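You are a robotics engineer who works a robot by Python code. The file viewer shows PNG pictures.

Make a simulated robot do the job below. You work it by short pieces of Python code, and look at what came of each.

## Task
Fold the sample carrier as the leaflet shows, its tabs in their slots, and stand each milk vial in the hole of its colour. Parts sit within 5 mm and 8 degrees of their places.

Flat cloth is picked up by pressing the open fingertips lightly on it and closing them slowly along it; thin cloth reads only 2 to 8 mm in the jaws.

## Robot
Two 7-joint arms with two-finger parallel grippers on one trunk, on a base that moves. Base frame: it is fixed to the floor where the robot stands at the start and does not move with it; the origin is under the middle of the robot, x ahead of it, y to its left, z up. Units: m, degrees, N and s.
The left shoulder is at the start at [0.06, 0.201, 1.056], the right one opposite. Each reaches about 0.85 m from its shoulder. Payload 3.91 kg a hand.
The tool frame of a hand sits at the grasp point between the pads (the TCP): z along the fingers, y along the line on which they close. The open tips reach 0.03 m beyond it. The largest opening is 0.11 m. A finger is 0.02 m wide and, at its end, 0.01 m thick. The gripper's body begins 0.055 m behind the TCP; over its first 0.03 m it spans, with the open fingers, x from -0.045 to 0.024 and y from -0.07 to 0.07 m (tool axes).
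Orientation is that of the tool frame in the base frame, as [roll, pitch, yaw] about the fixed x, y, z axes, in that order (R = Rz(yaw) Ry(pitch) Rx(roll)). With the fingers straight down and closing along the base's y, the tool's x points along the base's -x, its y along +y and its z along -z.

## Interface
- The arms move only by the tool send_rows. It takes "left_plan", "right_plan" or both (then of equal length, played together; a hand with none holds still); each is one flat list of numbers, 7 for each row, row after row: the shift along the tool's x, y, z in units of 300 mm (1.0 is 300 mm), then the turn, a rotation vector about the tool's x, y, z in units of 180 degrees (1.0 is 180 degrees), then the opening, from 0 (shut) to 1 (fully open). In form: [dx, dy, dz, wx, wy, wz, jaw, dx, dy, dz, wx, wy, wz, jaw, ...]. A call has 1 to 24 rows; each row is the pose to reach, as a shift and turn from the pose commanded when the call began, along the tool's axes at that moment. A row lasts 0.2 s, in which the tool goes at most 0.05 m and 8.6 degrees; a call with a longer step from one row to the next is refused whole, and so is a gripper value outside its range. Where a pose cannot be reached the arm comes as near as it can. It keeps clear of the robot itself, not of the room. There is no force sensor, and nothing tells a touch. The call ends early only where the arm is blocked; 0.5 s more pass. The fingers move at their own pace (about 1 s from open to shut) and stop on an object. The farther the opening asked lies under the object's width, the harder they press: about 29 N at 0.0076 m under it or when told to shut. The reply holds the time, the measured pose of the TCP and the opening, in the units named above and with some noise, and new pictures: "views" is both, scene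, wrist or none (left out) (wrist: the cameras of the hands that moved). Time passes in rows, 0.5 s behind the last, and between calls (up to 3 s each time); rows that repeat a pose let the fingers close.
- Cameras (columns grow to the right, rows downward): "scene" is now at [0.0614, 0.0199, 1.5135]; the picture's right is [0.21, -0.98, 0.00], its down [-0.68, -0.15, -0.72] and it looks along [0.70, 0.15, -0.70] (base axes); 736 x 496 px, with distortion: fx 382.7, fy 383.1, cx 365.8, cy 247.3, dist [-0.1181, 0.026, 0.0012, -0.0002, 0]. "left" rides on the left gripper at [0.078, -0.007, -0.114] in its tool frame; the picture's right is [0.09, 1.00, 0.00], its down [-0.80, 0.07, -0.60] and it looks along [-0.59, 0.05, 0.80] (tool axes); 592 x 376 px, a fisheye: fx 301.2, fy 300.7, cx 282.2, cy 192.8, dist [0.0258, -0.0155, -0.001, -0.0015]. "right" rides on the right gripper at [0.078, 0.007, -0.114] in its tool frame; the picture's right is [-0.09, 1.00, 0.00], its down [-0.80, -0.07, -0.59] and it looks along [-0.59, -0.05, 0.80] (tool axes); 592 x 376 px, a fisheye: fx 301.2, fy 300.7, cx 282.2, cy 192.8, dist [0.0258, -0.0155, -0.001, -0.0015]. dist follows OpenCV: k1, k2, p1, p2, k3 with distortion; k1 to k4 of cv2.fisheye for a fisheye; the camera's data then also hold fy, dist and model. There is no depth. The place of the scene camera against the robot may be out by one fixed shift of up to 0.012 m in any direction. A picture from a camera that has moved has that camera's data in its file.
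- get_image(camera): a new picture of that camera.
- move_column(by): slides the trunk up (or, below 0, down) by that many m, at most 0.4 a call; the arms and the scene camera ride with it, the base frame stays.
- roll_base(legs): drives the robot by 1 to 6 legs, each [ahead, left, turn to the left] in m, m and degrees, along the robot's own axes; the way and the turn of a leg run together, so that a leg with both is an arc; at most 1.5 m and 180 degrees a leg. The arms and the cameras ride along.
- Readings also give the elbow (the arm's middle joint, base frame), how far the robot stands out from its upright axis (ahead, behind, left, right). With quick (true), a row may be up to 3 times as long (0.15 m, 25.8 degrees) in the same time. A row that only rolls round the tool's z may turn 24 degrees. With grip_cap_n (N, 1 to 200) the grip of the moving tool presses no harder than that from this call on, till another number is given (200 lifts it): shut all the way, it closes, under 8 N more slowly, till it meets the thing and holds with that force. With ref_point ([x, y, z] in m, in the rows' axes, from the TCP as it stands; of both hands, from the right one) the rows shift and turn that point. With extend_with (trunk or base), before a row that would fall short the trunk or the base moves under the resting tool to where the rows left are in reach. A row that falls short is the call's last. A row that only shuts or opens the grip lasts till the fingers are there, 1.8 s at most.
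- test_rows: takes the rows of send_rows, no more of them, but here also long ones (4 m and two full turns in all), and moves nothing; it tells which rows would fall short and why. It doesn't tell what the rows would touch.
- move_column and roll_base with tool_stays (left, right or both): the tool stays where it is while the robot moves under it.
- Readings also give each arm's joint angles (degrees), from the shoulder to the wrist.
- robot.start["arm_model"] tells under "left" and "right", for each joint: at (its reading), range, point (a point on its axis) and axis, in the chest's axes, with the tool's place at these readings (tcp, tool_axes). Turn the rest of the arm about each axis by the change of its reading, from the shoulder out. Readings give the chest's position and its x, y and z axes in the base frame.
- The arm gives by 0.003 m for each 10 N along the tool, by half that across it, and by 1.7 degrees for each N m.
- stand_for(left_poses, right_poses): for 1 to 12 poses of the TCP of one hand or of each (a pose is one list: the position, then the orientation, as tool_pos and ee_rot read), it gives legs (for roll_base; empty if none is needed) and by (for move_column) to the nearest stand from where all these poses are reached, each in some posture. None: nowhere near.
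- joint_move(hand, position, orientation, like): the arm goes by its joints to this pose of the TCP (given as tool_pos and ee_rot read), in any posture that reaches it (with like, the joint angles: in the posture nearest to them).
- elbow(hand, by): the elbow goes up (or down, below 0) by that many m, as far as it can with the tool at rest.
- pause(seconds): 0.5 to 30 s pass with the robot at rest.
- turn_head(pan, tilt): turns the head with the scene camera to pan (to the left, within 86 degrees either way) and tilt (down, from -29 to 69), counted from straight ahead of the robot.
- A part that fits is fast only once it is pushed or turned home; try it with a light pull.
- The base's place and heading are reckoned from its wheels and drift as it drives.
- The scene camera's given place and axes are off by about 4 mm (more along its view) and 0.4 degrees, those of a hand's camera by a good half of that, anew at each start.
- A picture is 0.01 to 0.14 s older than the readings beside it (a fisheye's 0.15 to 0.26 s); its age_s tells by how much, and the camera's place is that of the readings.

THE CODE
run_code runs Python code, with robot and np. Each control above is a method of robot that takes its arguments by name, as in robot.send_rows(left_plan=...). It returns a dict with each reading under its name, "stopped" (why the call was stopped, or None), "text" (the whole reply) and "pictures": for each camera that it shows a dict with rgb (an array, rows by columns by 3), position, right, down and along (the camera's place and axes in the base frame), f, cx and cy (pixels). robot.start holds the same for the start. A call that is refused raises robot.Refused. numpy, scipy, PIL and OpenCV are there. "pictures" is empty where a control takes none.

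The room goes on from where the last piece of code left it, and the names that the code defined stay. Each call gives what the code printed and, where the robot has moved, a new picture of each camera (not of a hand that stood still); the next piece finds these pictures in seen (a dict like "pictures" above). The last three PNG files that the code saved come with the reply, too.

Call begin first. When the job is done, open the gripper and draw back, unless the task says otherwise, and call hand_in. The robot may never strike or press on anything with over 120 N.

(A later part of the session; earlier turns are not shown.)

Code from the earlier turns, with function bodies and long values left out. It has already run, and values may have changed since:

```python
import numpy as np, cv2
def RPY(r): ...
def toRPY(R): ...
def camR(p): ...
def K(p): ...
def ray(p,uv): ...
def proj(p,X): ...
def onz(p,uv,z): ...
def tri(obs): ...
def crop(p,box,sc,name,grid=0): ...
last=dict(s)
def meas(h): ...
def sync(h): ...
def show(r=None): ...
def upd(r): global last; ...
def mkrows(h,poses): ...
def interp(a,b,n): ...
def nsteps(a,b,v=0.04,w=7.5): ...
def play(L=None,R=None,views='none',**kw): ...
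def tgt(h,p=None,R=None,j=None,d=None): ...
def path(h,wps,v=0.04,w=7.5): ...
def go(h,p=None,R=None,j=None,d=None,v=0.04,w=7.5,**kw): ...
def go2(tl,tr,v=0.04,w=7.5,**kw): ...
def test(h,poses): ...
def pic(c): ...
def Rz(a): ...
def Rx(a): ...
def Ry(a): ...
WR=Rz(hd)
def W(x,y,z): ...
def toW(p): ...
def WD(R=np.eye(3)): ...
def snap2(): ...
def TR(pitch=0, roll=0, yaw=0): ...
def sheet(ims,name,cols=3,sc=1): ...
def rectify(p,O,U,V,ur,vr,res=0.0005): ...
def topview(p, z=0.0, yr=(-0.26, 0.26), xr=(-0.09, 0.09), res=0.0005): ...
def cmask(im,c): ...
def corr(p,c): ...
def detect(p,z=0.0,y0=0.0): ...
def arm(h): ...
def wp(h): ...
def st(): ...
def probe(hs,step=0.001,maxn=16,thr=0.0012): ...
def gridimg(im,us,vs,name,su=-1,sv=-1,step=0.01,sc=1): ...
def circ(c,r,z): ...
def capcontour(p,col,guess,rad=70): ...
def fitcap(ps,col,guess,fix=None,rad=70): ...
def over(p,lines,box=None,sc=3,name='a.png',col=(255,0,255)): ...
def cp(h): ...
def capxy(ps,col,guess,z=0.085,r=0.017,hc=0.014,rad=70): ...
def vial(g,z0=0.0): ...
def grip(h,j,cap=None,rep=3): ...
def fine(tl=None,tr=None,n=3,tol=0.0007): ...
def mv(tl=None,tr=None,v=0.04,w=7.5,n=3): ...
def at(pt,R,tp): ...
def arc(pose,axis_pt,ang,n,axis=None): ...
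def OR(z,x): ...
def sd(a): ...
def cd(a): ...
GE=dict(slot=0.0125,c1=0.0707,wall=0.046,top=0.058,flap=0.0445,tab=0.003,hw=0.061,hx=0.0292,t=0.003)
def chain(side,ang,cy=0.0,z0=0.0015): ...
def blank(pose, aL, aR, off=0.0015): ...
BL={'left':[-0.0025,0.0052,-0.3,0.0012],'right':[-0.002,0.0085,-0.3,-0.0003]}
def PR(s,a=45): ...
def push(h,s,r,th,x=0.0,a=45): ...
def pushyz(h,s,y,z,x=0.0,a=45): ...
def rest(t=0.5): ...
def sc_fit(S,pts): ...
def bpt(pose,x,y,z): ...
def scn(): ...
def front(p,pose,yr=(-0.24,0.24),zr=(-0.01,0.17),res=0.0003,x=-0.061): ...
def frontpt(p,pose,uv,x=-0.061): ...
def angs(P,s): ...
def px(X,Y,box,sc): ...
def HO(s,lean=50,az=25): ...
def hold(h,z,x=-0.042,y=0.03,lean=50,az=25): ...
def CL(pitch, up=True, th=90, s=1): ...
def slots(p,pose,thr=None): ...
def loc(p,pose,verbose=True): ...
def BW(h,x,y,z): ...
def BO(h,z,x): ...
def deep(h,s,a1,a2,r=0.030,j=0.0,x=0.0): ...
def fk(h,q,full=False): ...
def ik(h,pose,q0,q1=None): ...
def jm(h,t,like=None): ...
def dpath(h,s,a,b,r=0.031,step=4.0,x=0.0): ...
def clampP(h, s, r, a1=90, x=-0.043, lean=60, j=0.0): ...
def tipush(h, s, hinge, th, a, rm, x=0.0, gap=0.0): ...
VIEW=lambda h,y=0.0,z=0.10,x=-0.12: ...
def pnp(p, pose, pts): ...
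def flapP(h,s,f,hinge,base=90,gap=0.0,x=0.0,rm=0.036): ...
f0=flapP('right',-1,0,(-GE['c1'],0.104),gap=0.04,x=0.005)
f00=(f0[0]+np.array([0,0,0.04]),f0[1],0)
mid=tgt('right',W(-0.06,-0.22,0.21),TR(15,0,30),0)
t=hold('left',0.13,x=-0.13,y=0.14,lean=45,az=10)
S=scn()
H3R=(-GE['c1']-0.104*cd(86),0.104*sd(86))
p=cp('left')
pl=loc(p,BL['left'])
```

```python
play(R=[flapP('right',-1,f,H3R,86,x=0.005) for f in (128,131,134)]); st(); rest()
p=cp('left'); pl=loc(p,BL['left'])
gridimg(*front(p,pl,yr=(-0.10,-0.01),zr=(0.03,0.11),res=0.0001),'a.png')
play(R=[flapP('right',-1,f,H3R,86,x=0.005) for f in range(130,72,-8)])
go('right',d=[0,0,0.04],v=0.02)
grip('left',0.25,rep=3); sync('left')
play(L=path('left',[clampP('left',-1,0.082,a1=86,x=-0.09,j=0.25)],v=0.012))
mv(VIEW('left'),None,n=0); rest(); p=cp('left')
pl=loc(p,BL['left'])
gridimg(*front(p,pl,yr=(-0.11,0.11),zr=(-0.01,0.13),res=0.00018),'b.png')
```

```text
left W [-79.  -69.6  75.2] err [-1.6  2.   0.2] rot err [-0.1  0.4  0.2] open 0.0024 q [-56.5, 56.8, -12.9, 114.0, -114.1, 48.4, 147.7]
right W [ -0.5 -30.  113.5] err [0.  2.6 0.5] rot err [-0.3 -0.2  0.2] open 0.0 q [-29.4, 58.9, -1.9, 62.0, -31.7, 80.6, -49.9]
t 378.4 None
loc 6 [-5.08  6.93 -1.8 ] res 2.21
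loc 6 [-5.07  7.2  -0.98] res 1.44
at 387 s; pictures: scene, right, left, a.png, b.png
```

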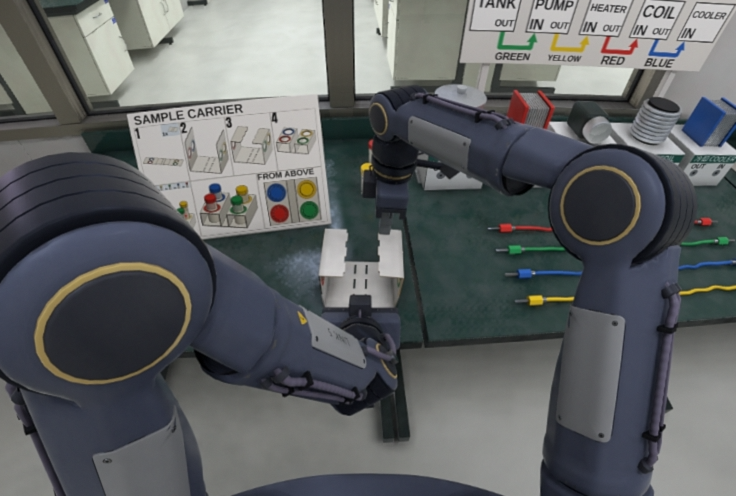

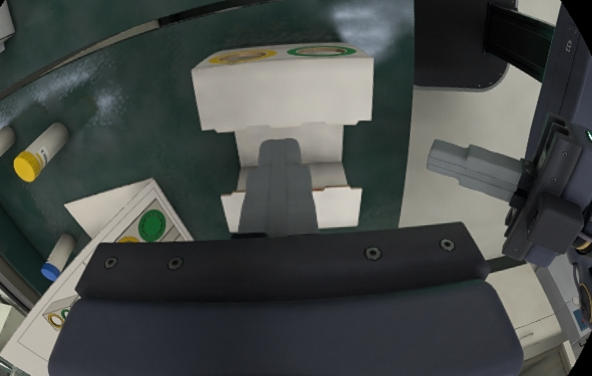

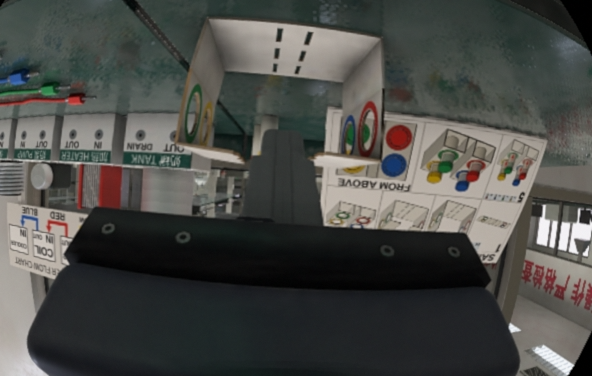

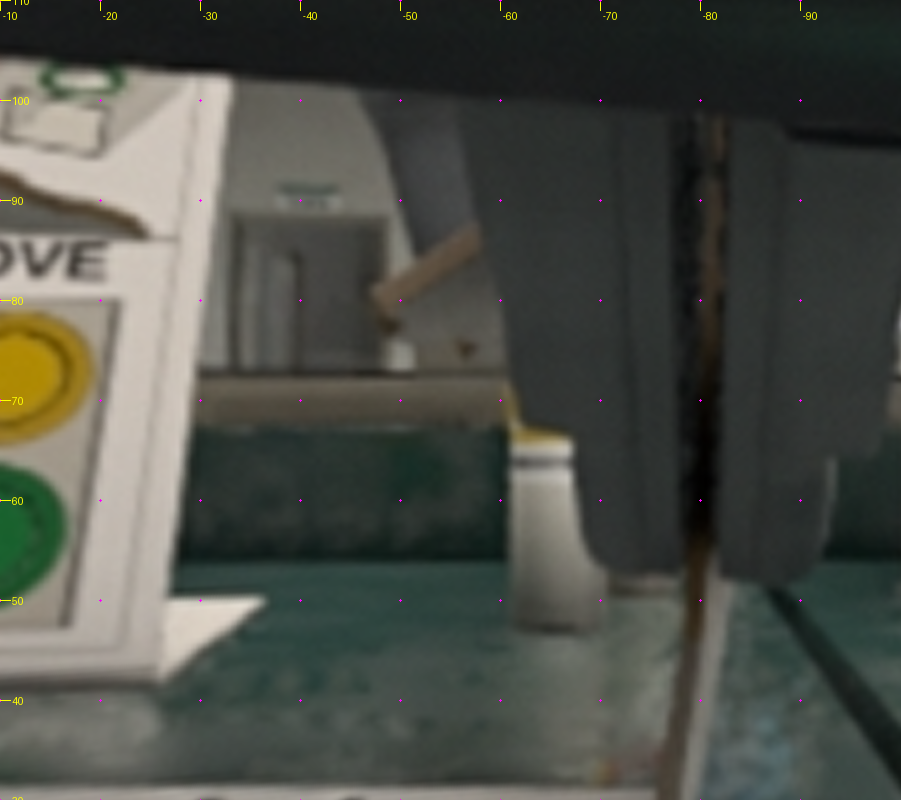

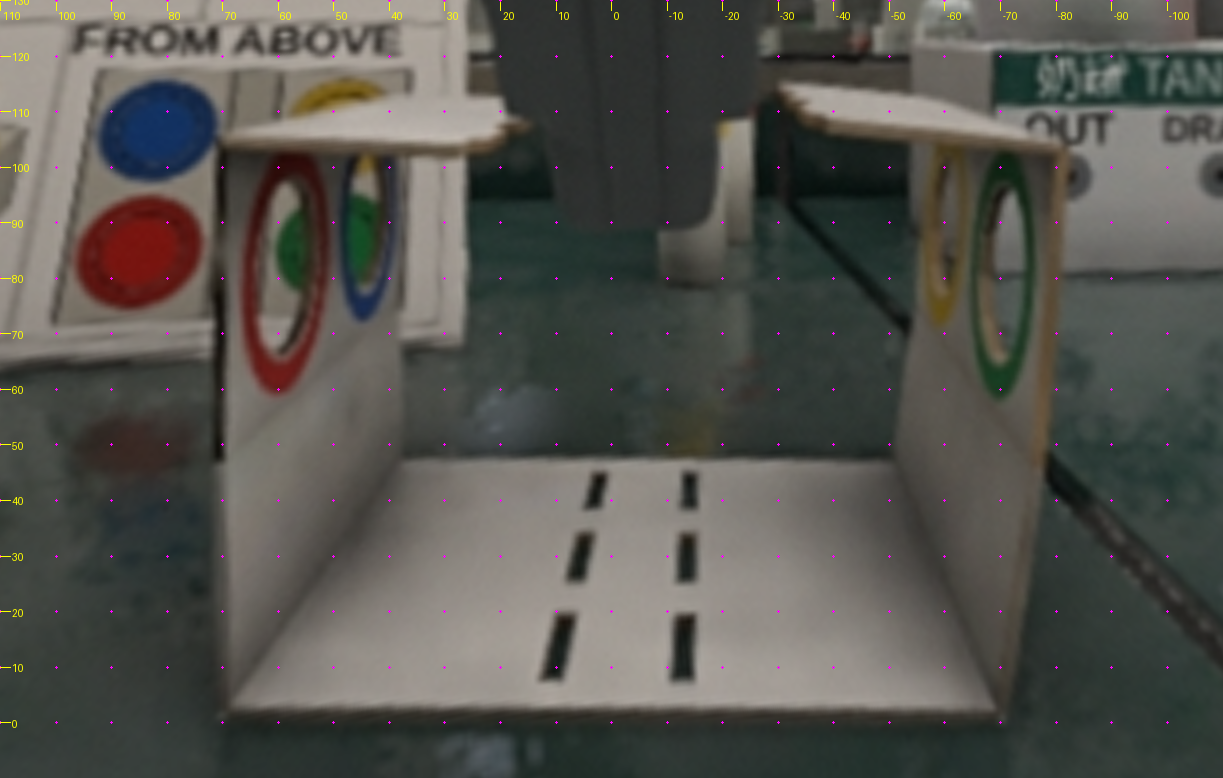

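```python
S=scn(); BL['scene']=loc(S,BL['scene'])
BL['left']=[-0.003,0.0064,-1.2,0.0012]; BL['right']=[-0.0028,0.0082,-1.2,-0.0003]
c0=clampP('left',-1,0.038,a1=82,x=-0.085,j=0.22); c1=clampP('left',-1,0.018,a1=82,x=-0.045,j=0.22)
print(test('left',[c0,c1,clampP('left',-1,0.018,a1=90,x=-0.045)]))
def H2(s,a1): return (s*(GE['c1']+GE['wall']*cd(a1)),GE['wall']*sd(a1))
def topP(h,s,a1,th,gap=0.0,x=0.0,rm=0.042): return tipush(h,s,H2(s,a1),th,max(0,35*(180-th)/90),rm,x,gap)
w1=tgt('right',d=WR@np.array([0,-0.09,0.0])); w2=topP('right',-1,88,90,gap=0.035,x=0.0)
print(test('right',[w1,w2]+[topP('right',-1,88,th) for th in(90,120,150,180)]))
mv(None,w1,n=0); mv(None,w2,v=0.02)
mv(c0,None,v=0.02); rest(); p=cp('left'); pl=loc(p,BL['left']); st()
over(p,blank(BL['left'],(90,0,92),(82,4.6,88)),(180,0,520,250),4,'a.png')
```

```text
loc 4 [-3.17  7.65 -1.66] res 0.21
every row is in reach
every row is in reach
loc 1 [-4.6  6.6 -1.2] res 0.0
left W [-116.1  -69.7   54.9] err [-0.5 -0.3  1.2] rot err [0.1 0.1 0.1] open 0.0239 q [-60.3, 60.2, -11.1, 117.6, -111.4, 53.5, 149.4]
right W [  -6.  -127.3  112. ] err [-0.4 -1.3 -0.2] rot err [-0.  -0.1 -0.3] open 0.0 q [12.8, 42.2, 19.4, 83.0, 2.4, 54.9, -88.4]
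t 395.8 None
at 396 s; pictures: scene, right, left, a.png
```

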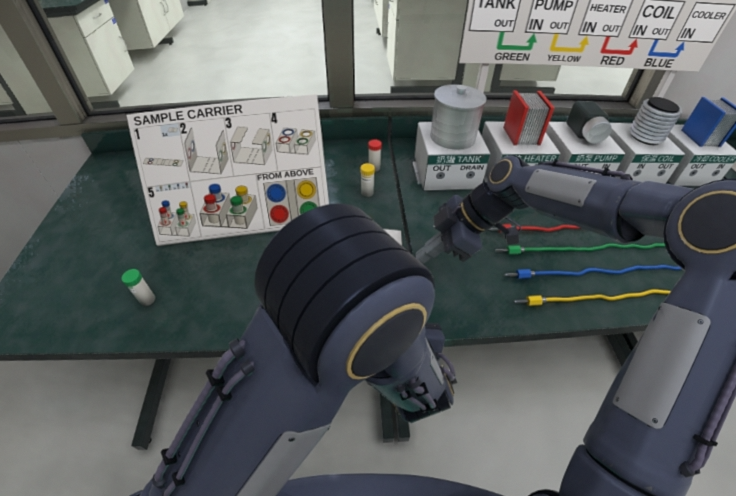

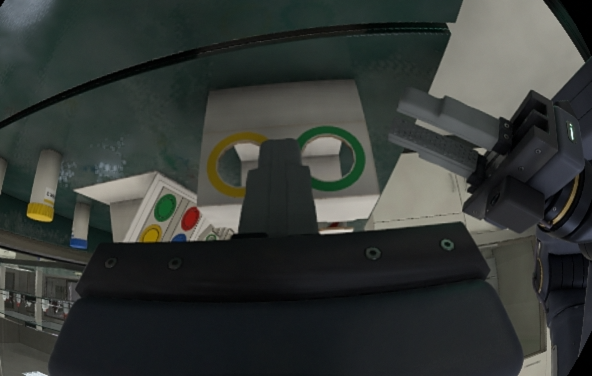

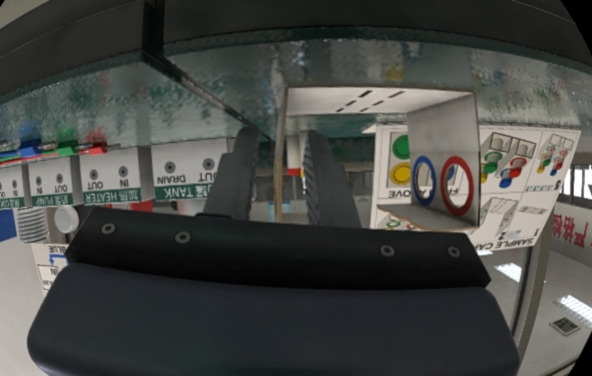

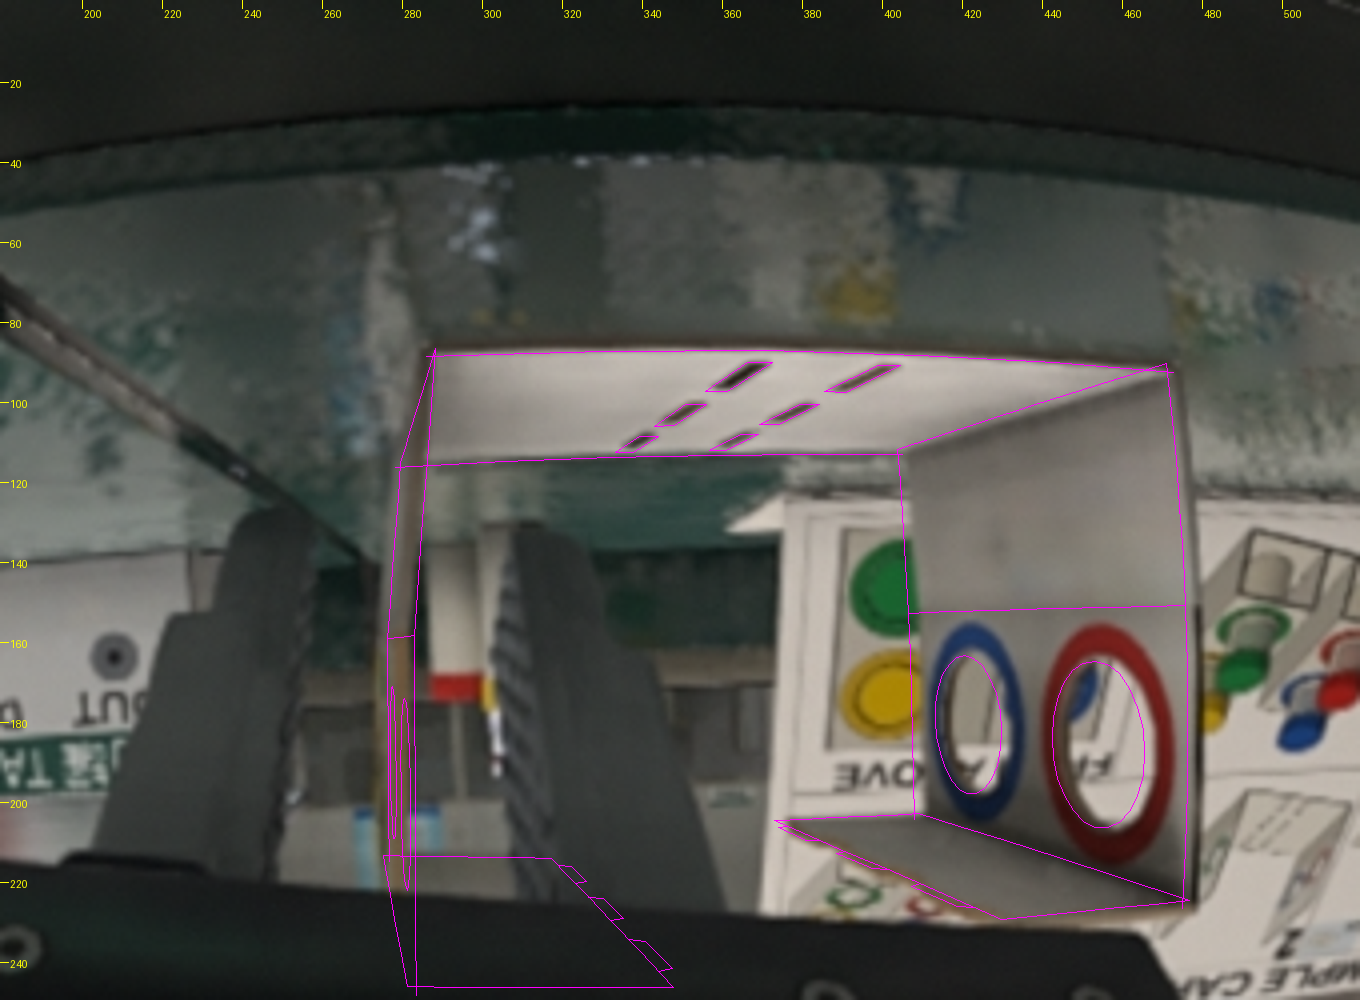

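```python
mv(c1,None,v=0.012); grip('left',0,cap=25,rep=4); st()
play(L=[clampP('left',-1,0.018,a1=a,x=-0.045) for a in(84,86,88)])
sync('right')
play(R=path('right',[topP('right',-1,88,92,gap=0.003)],v=0.01)+[topP('right',-1,88,th) for th in range(92,166,4)]); st(); rest()
p=cp('left'); q=cp('right')
over(p,blank(BL['left'],(90,0,92),(88,76,88)),(240,80,480,230),5.5,'a.png')
gridimg(*front(p,BL['left'],yr=(-0.09,0.03),zr=(-0.01,0.08),res=0.0001),'b.png')
```

```text
left W [-76.  -66.4  32. ] err [-0.5  0.3 -2. ] rot err [-0.2 -0.2 -0.4] open 0.0019 q [-55.7, 64.3, -13.5, 112.5, -117.6, 50.9, 151.0]
right W [  -6.  -127.3  112.1] err [-0.4 -1.3 -0.1] rot err [-0.  -0.1 -0.3] open 0.0 q [12.8, 42.2, 19.4, 83.0, 2.4, 55.0, -88.4]
t 398.6 None
left W [-76.5 -64.5  33. ] err [-1.  -0.6 -1.2] rot err [-0.4 -0.  -0.4] open 0.0019 q [-52.9, 62.9, -12.1, 114.4, -123.6, 51.2, 159.0]
right W [ -3.7 -26.7  91.8] err [-0.1  1.1  1.7] rot err [ 0.1 -0.2 -0.1] open 0.0 q [-19.0, 51.5, 3.1, 73.9, -17.7, 60.4, -58.1]
t 404.4 None
at 405 s; pictures: scene, right, left, a.png, b.png
```

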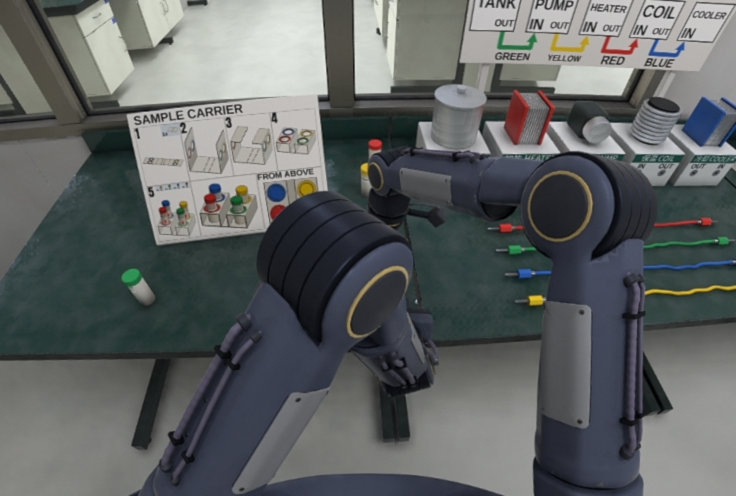

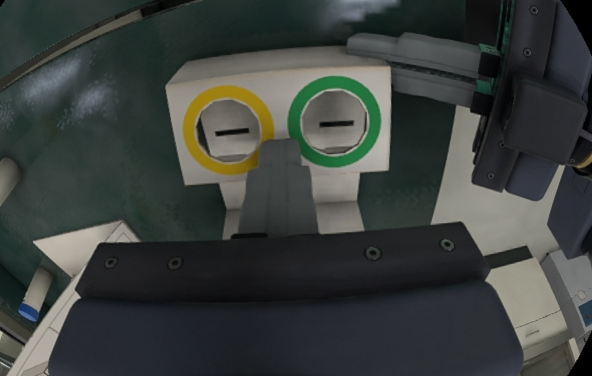

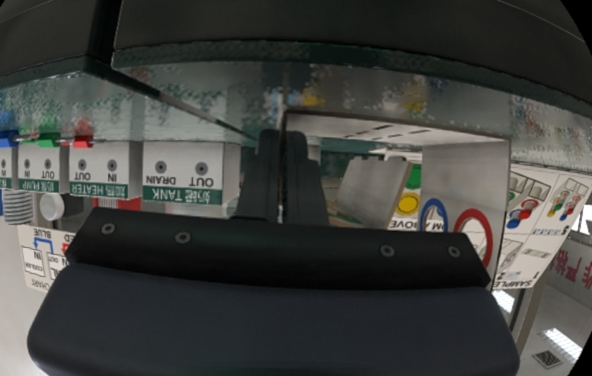

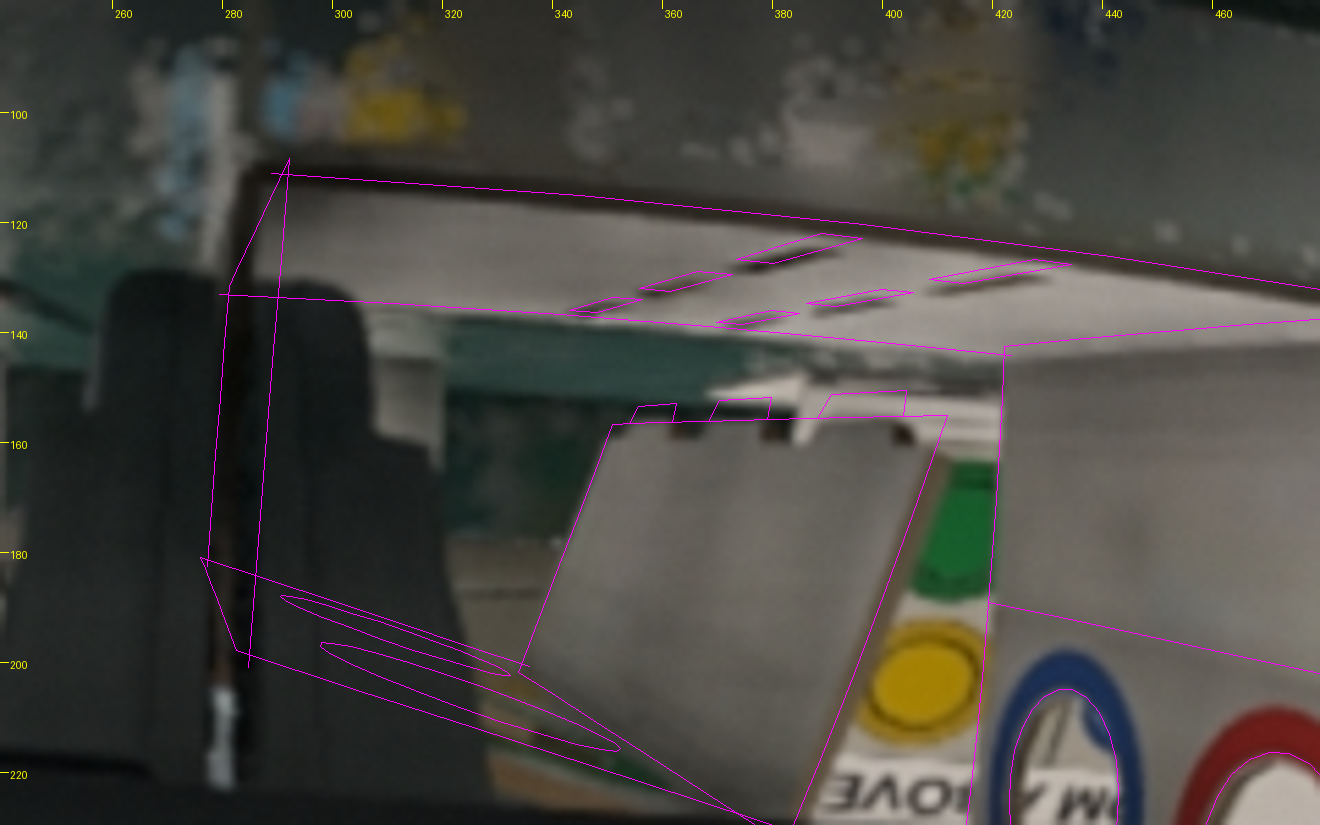

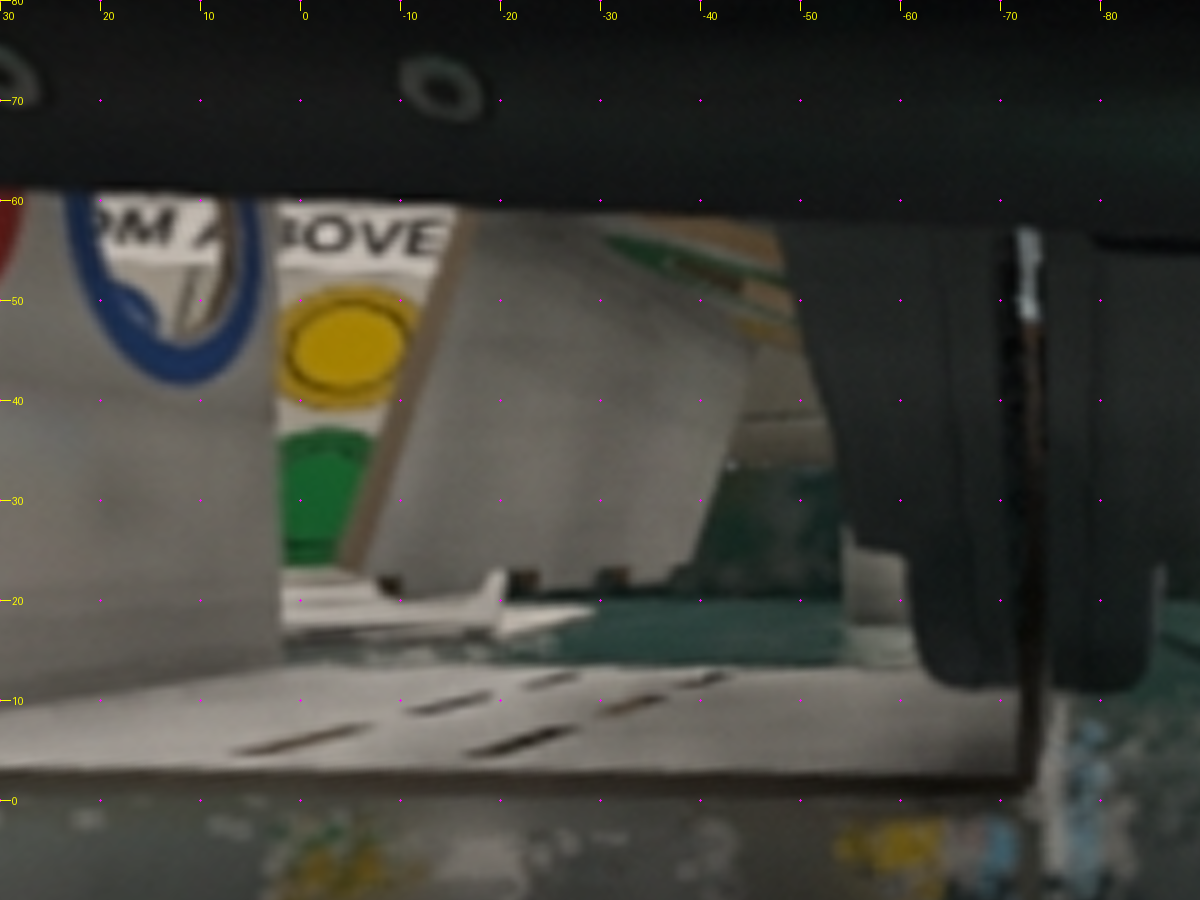

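```python
play(R=[topP('right',-1,88,th) for th in(167,170,173,176)]); st(); rest()
p=cp('left'); q=cp('right')
def views4(p,q,h,yr):
    gridimg(*front(p,BL[h],yr=yr,zr=(-0.01,0.06),res=0.0001),'a.png')
    crop(q,(150,30,420,220),4.5,'b.png',grid=20)
views4(p,q,'left',(-0.09,0.03))
```

```text
left W [-76.4 -64.6  33. ] err [-0.9 -0.6 -1.2] rot err [-0.4 -0.  -0.3] open 0.0019 q [-52.9, 62.9, -12.1, 114.4, -123.7, 51.2, 158.9]
right W [ -3.7 -22.5  81.6] err [-0.2  0.6  1.1] rot err [-0.1 -0.1 -0.2] open 0.0 q [-22.1, 54.2, 0.8, 72.0, -20.2, 62.4, -55.3]
t 406.0 None
at 407 s; pictures: scene, right, a.png, b.png
```

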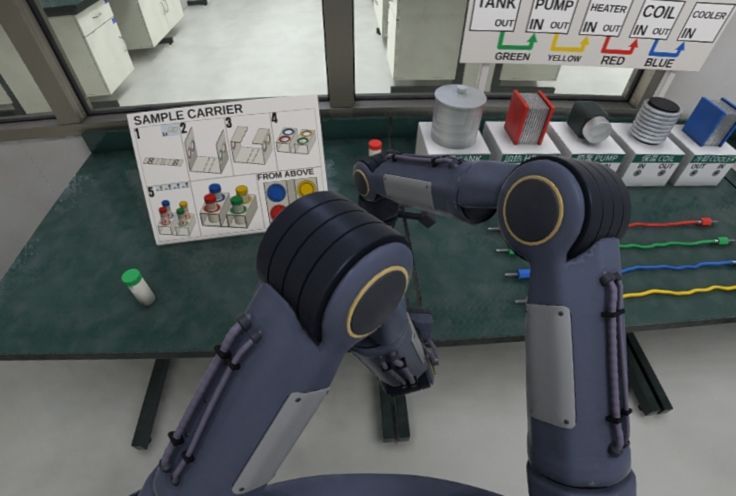

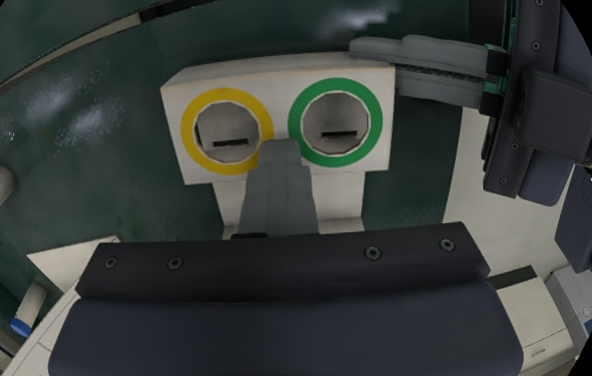

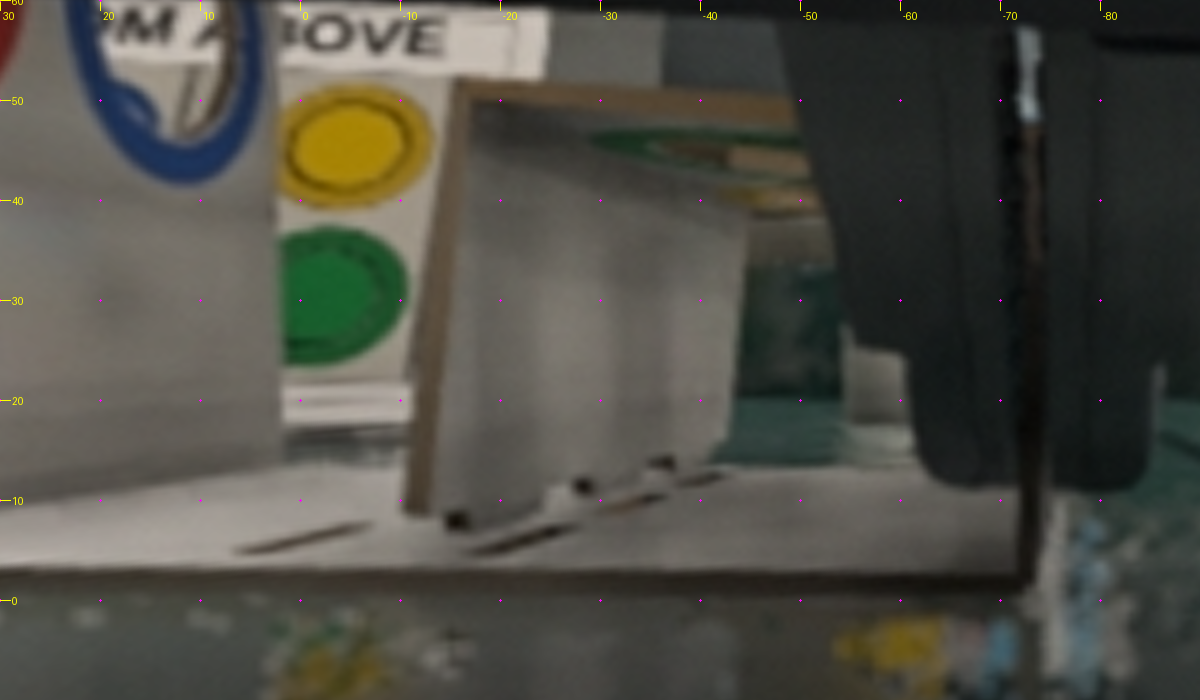

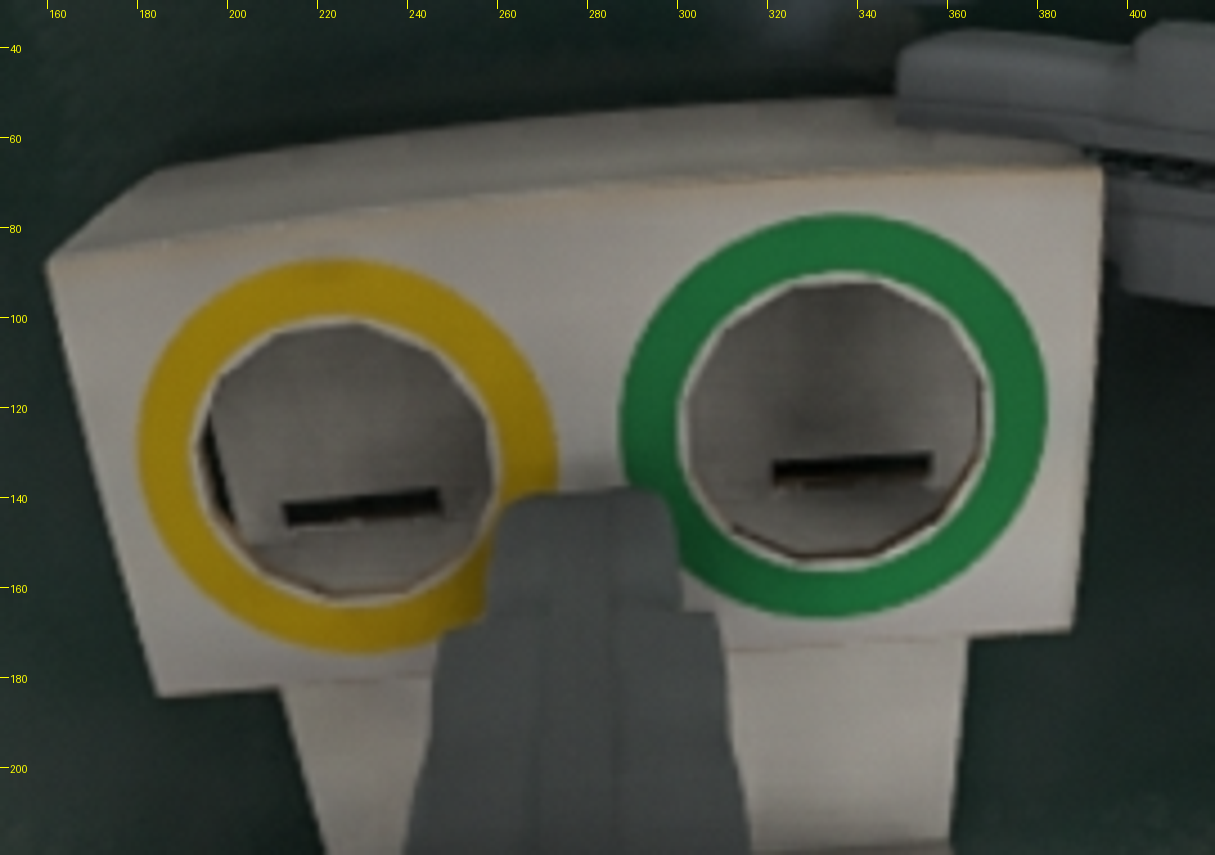

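```python
play(L=[clampP('left',-1,0.018,a1=a,x=-0.045) for a in(87,86,86)],R=[topP('right',-1,a,th) for a,th in((87,176),(86,176.5),(86,177.5))]); st(); rest()
p=cp('left'); q=cp('right'); views4(p,q,'left',(-0.09,0.03))
```

```text
left W [-76.4 -65.3  33.3] err [-0.9 -0.2 -0.8] rot err [-0.3  0.   0. ] open 0.0019 q [-53.8, 63.4, -12.4, 113.6, -121.4, 51.1, 156.1]
right W [ -3.5 -22.2  80.3] err [0.  2.2 1.1] rot err [ 0.2 -0.  -0.3] open 0.0 q [-22.1, 54.2, 0.6, 72.0, -20.3, 62.5, -55.3]
t 407.4 None
at 408 s; pictures: scene, left, a.png, b.png
```

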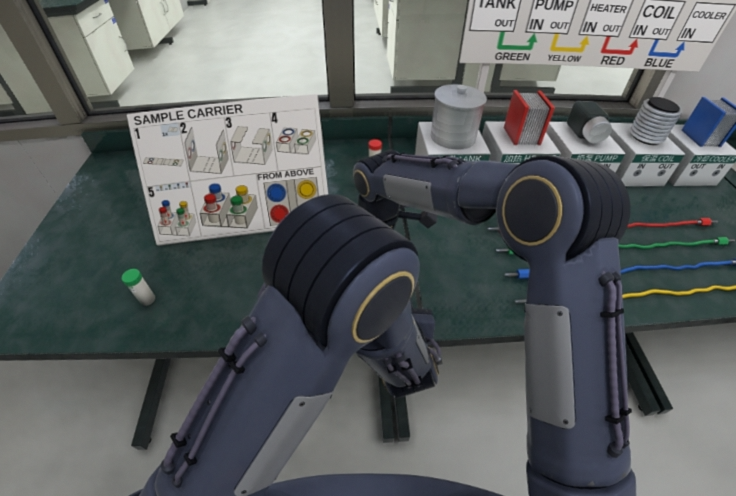

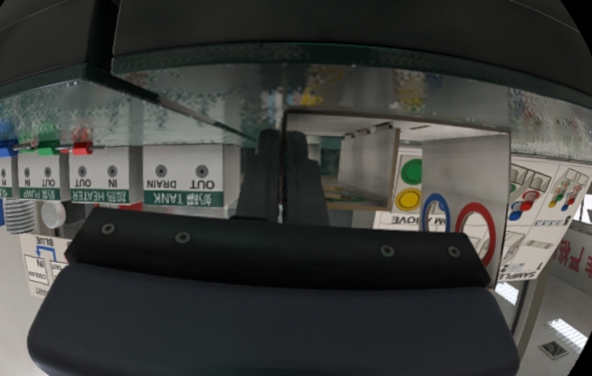

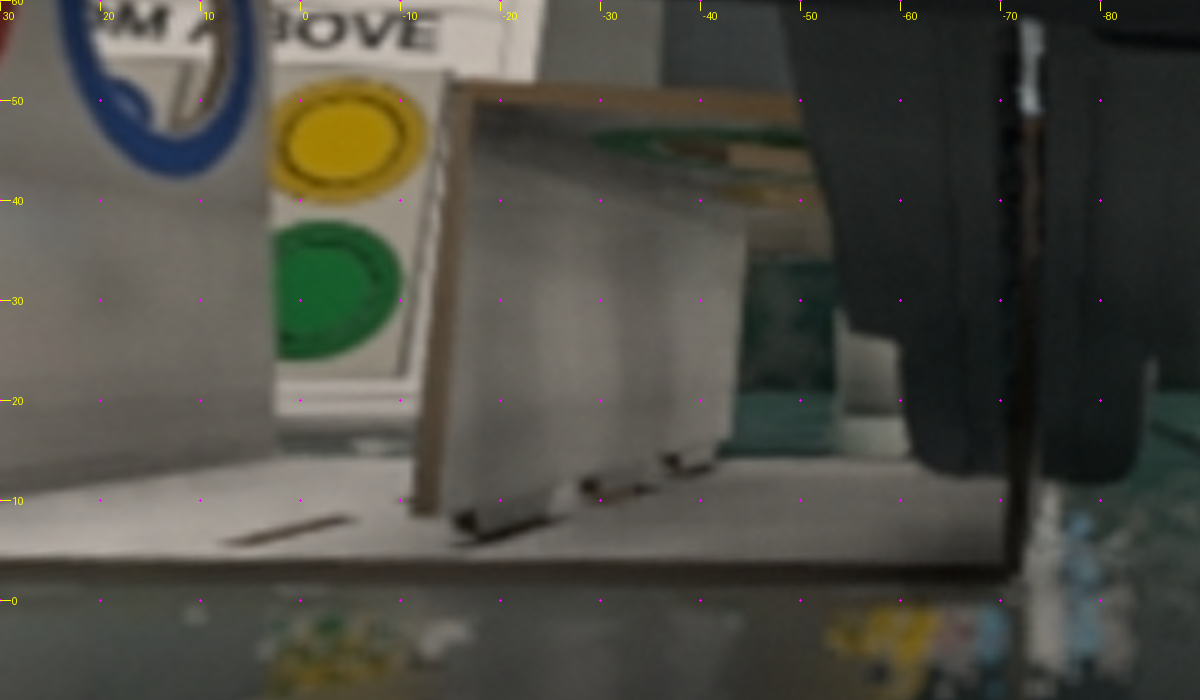

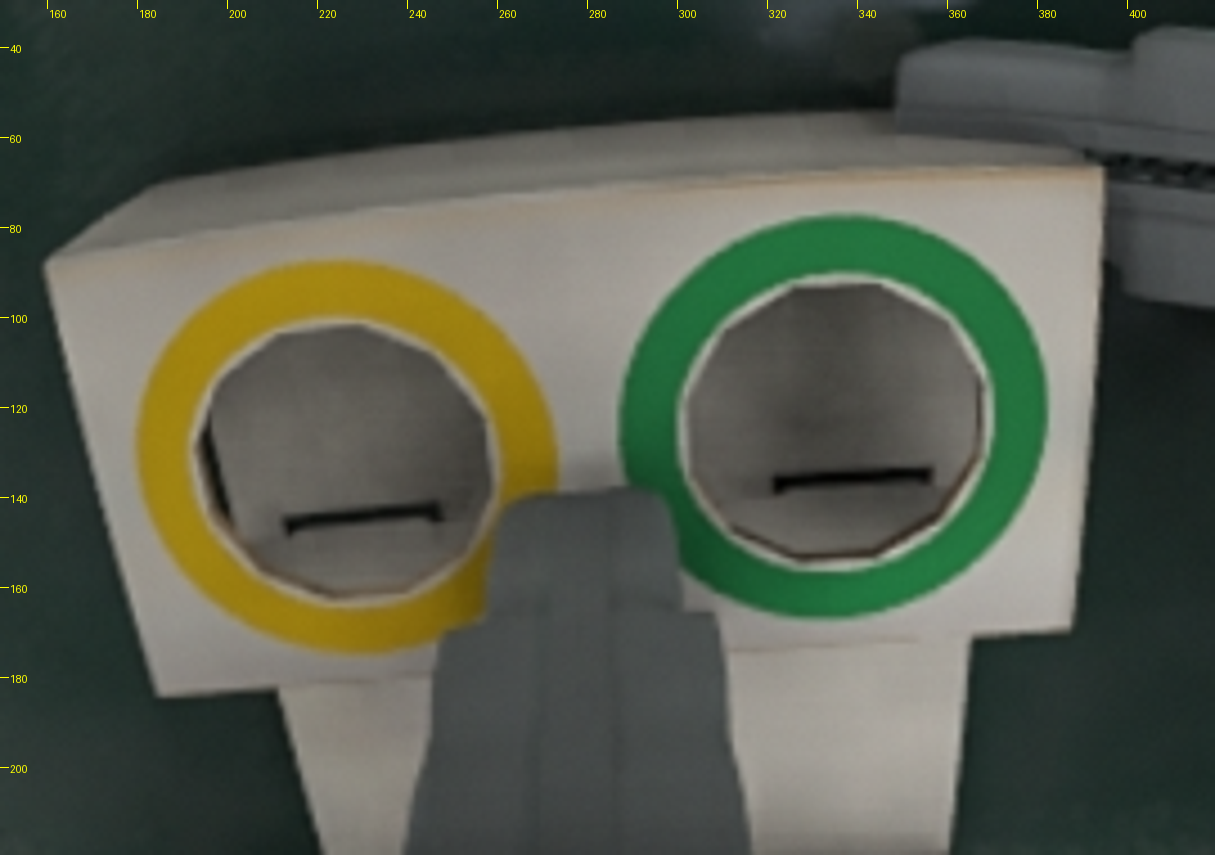

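```python
go('right',d=[0,0,-0.003],v=0.0015); st(); rest()
p=cp('left'); q=cp('right'); views4(p,q,'left',(-0.09,0.03))
```

```text
left W [-76.5 -65.4  33.3] err [-1.  -0.3 -0.8] rot err [-0.4  0.2 -0.1] open 0.0019 q [-53.7, 63.3, -12.4, 113.6, -121.3, 50.9, 156.0]
right W [ -2.1 -24.3  78.9] err [ 1.3 -0.   2.7] rot err [ 0.3 -0.1 -0.2] open 0.0 q [-22.0, 54.4, 0.6, 72.1, -20.4, 62.2, -55.2]
t 408.5 None
at 409 s; pictures: scene, a.png, b.png
```

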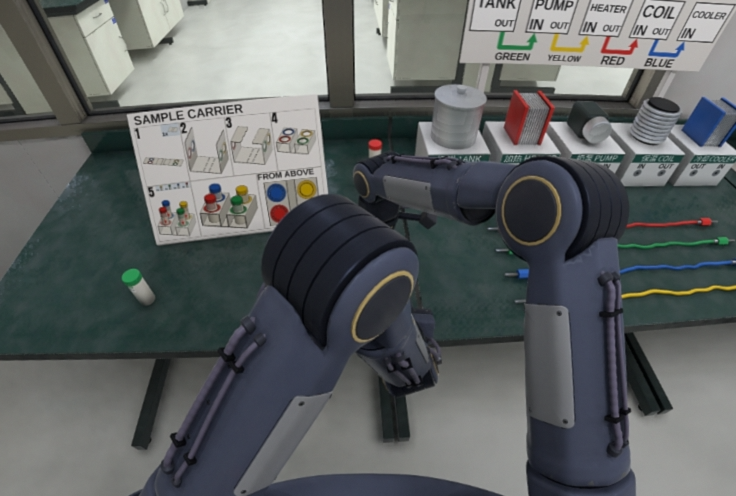

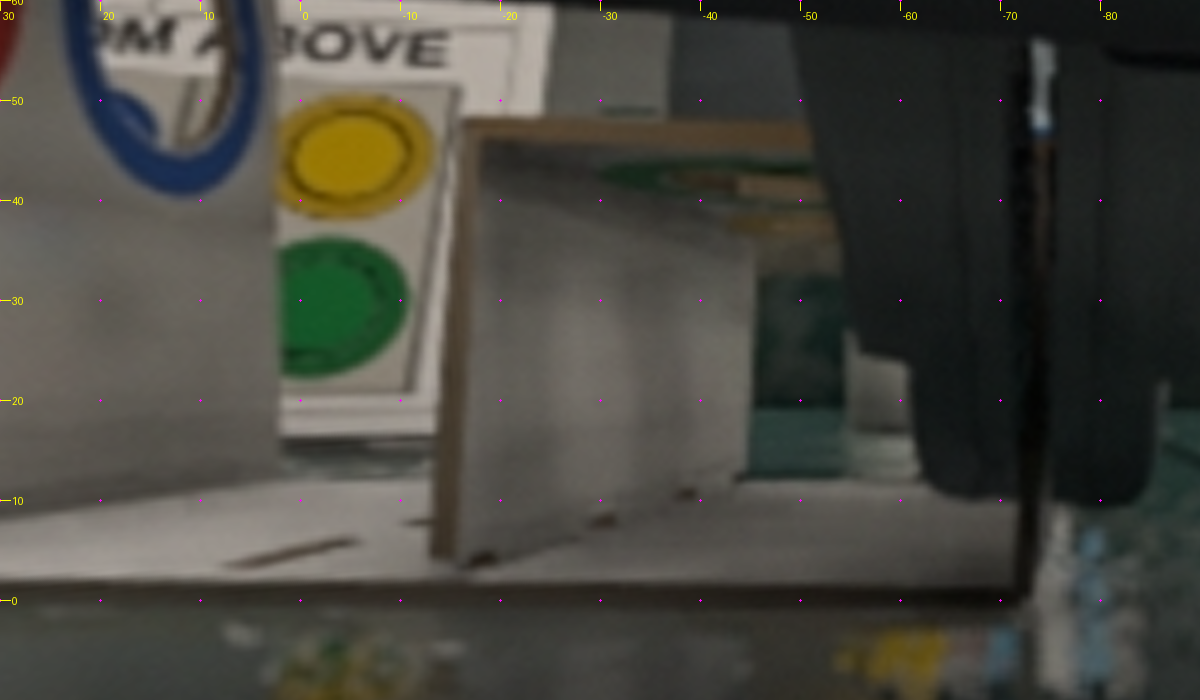

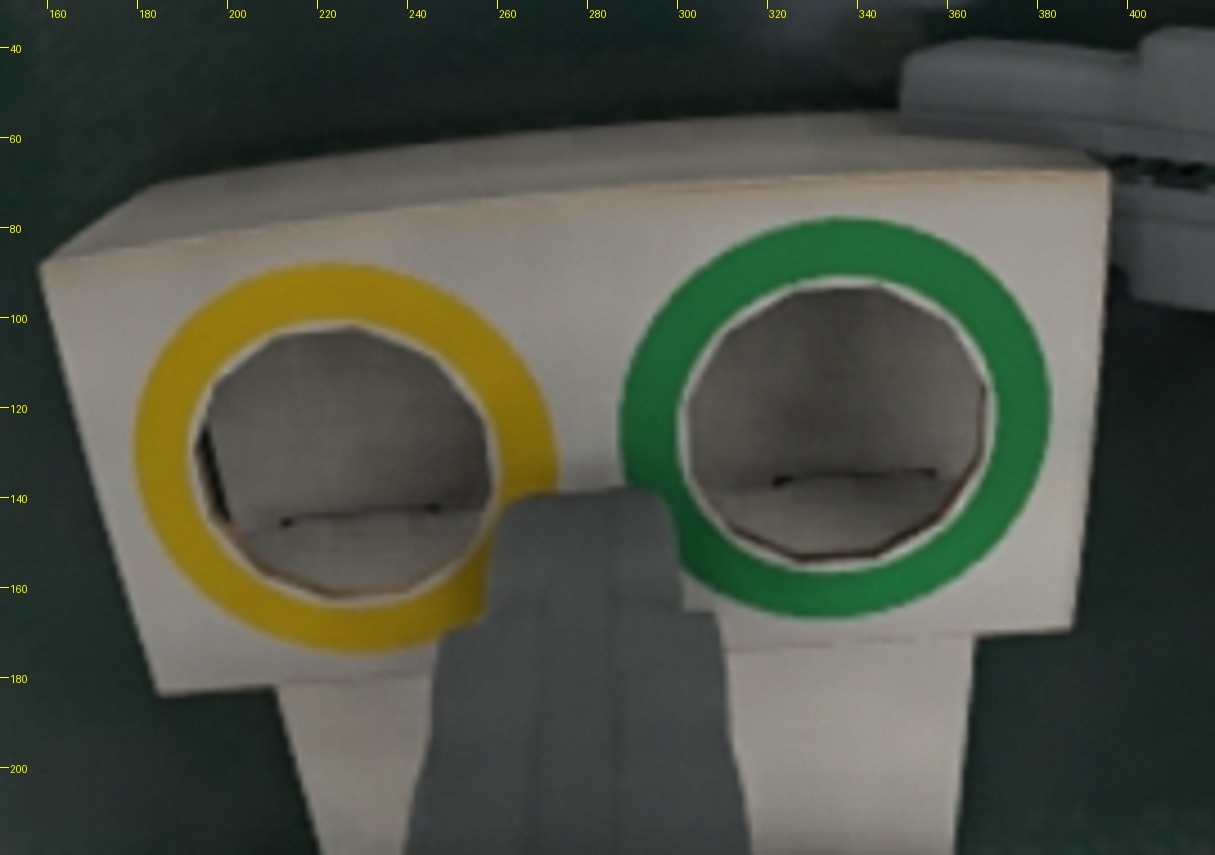

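```python
go('right',d=[0,0,-0.003],v=0.0015); st(); rest()
p=cp('left'); q=cp('right'); views4(p,q,'left',(-0.09,0.03))
```

```text
left W [-76.5 -65.1  33.3] err [-1.   0.  -0.8] rot err [-0.6  0.2 -0. ] open 0.0019 q [-53.6, 63.3, -12.4, 113.6, -121.6, 50.8, 156.4]
right W [ -3.4 -23.9  77.6] err [0.1 0.4 4.4] rot err [ 0.3 -0.2 -0.2] open 0.0 q [-22.1, 54.6, 0.6, 72.0, -20.5, 62.2, -55.1]
t 409.7 None
at 410 s; pictures: scene, a.png, b.png
```

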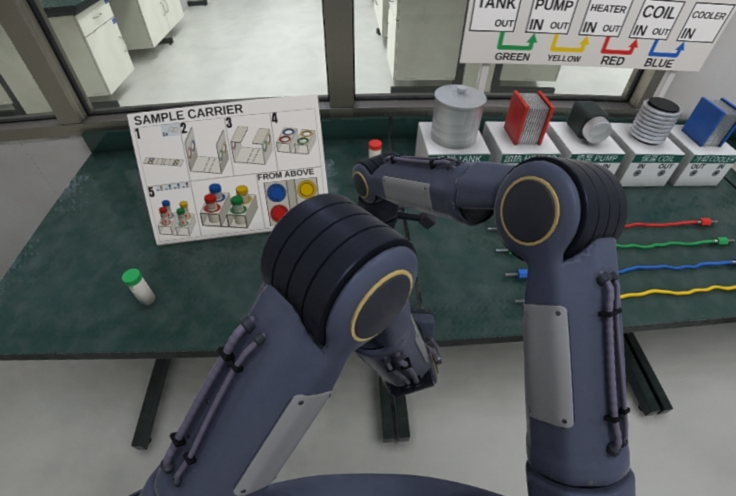

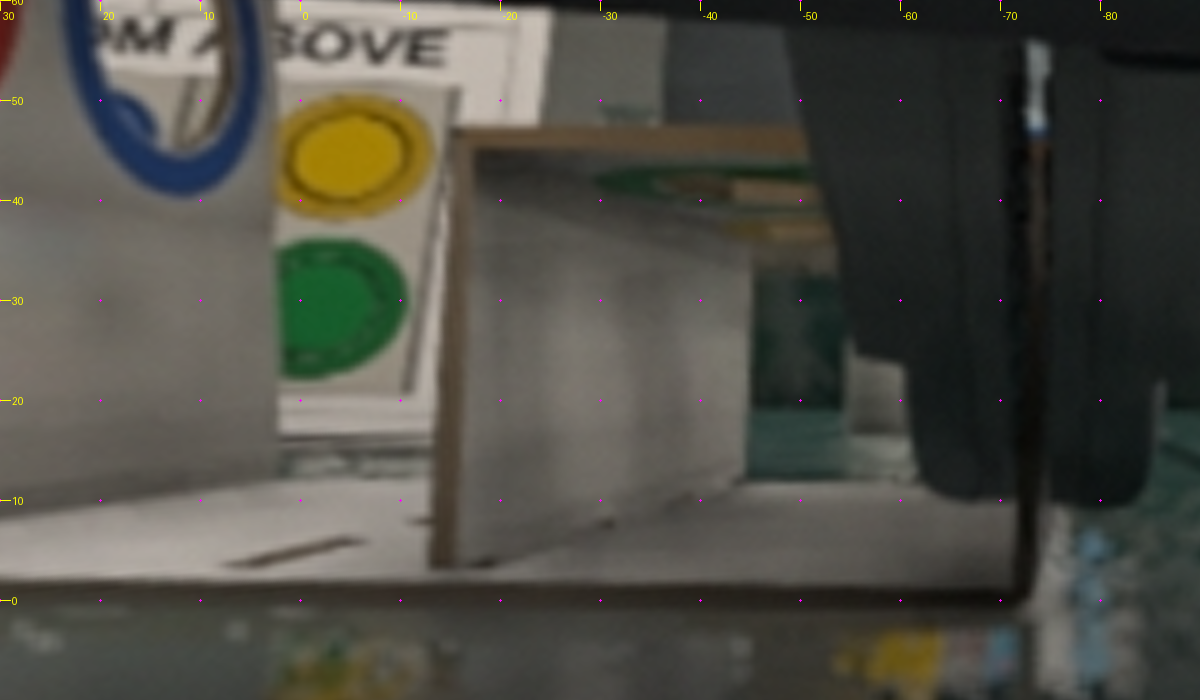

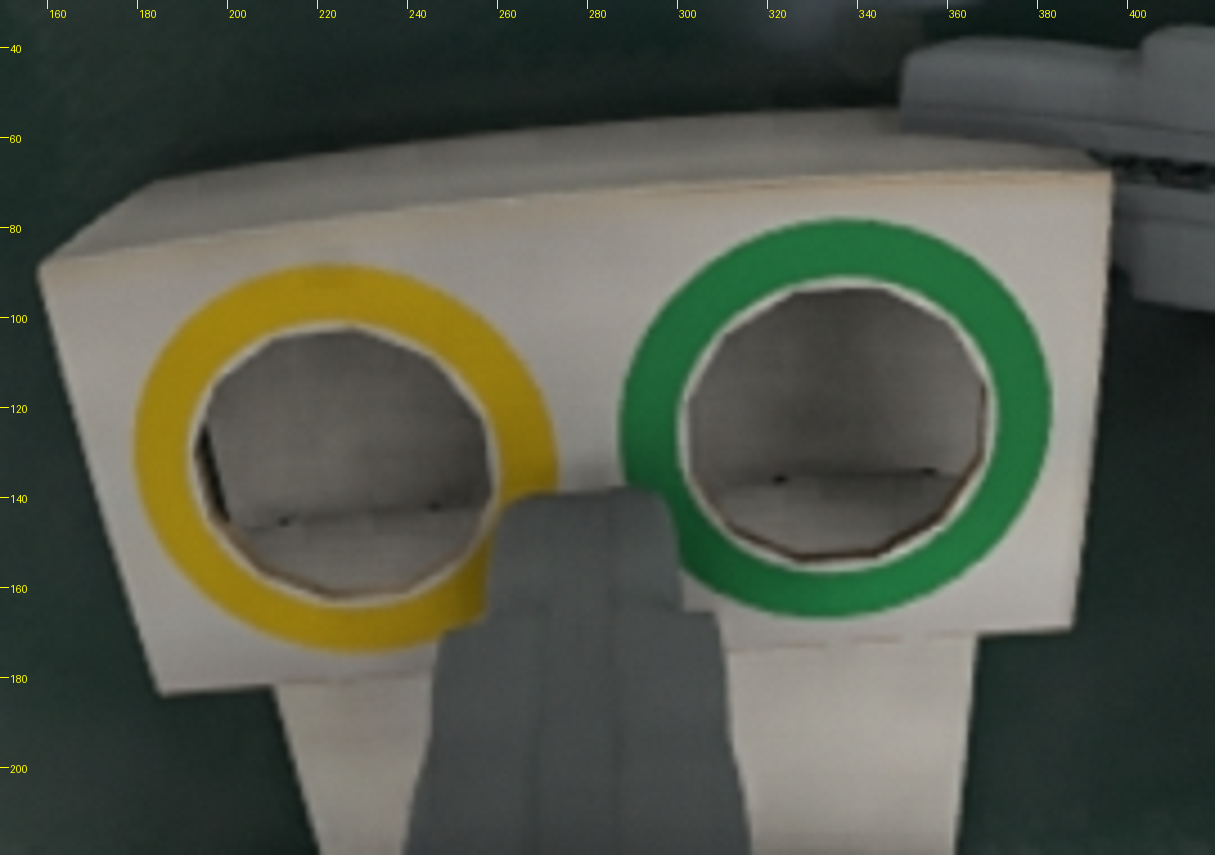

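```python
go('right',d=[0,0,-0.003],v=0.0015); st(); rest()
p=cp('left'); gridimg(*front(p,BL['left'],yr=(-0.09,0.03),zr=(-0.01,0.06),res=0.0001),'c.png')
go('right',d=[0,0,0.015],v=0.002); st(); rest(1.0)
p=cp('left'); q=cp('right'); views4(p,q,'left',(-0.09,0.03))
```

```text
left W [-76.4 -65.   33.3] err [-0.9  0.1 -0.8] rot err [-0.8  0.1 -0.1] open 0.0022 q [-53.4, 63.3, -12.4, 113.6, -121.8, 50.8, 156.6]
right W [ -3.1 -22.3  76.6] err [0.4 2.1 6.4] rot err [ 0.2 -0.2 -0.2] open 0.0 q [-22.1, 54.7, 0.6, 71.9, -20.5, 62.1, -55.1]
t 410.9 None
left W [-76.7 -65.6  33.3] err [-1.2 -0.5 -0.8] rot err [-0.2 -0.1 -0. ] open 0.0018 q [-53.8, 63.4, -12.4, 113.6, -121.4, 51.2, 156.2]
right W [ -5.9 -23.9  85.7] err [-2.4  0.4  0.5] rot err [ 0.3 -0.1 -0.2] open 0.0 q [-22.3, 53.7, 0.8, 72.1, -20.4, 63.1, -55.1]
t 413.3 None
at 414 s; pictures: scene, right, c.png, a.png, b.png
```

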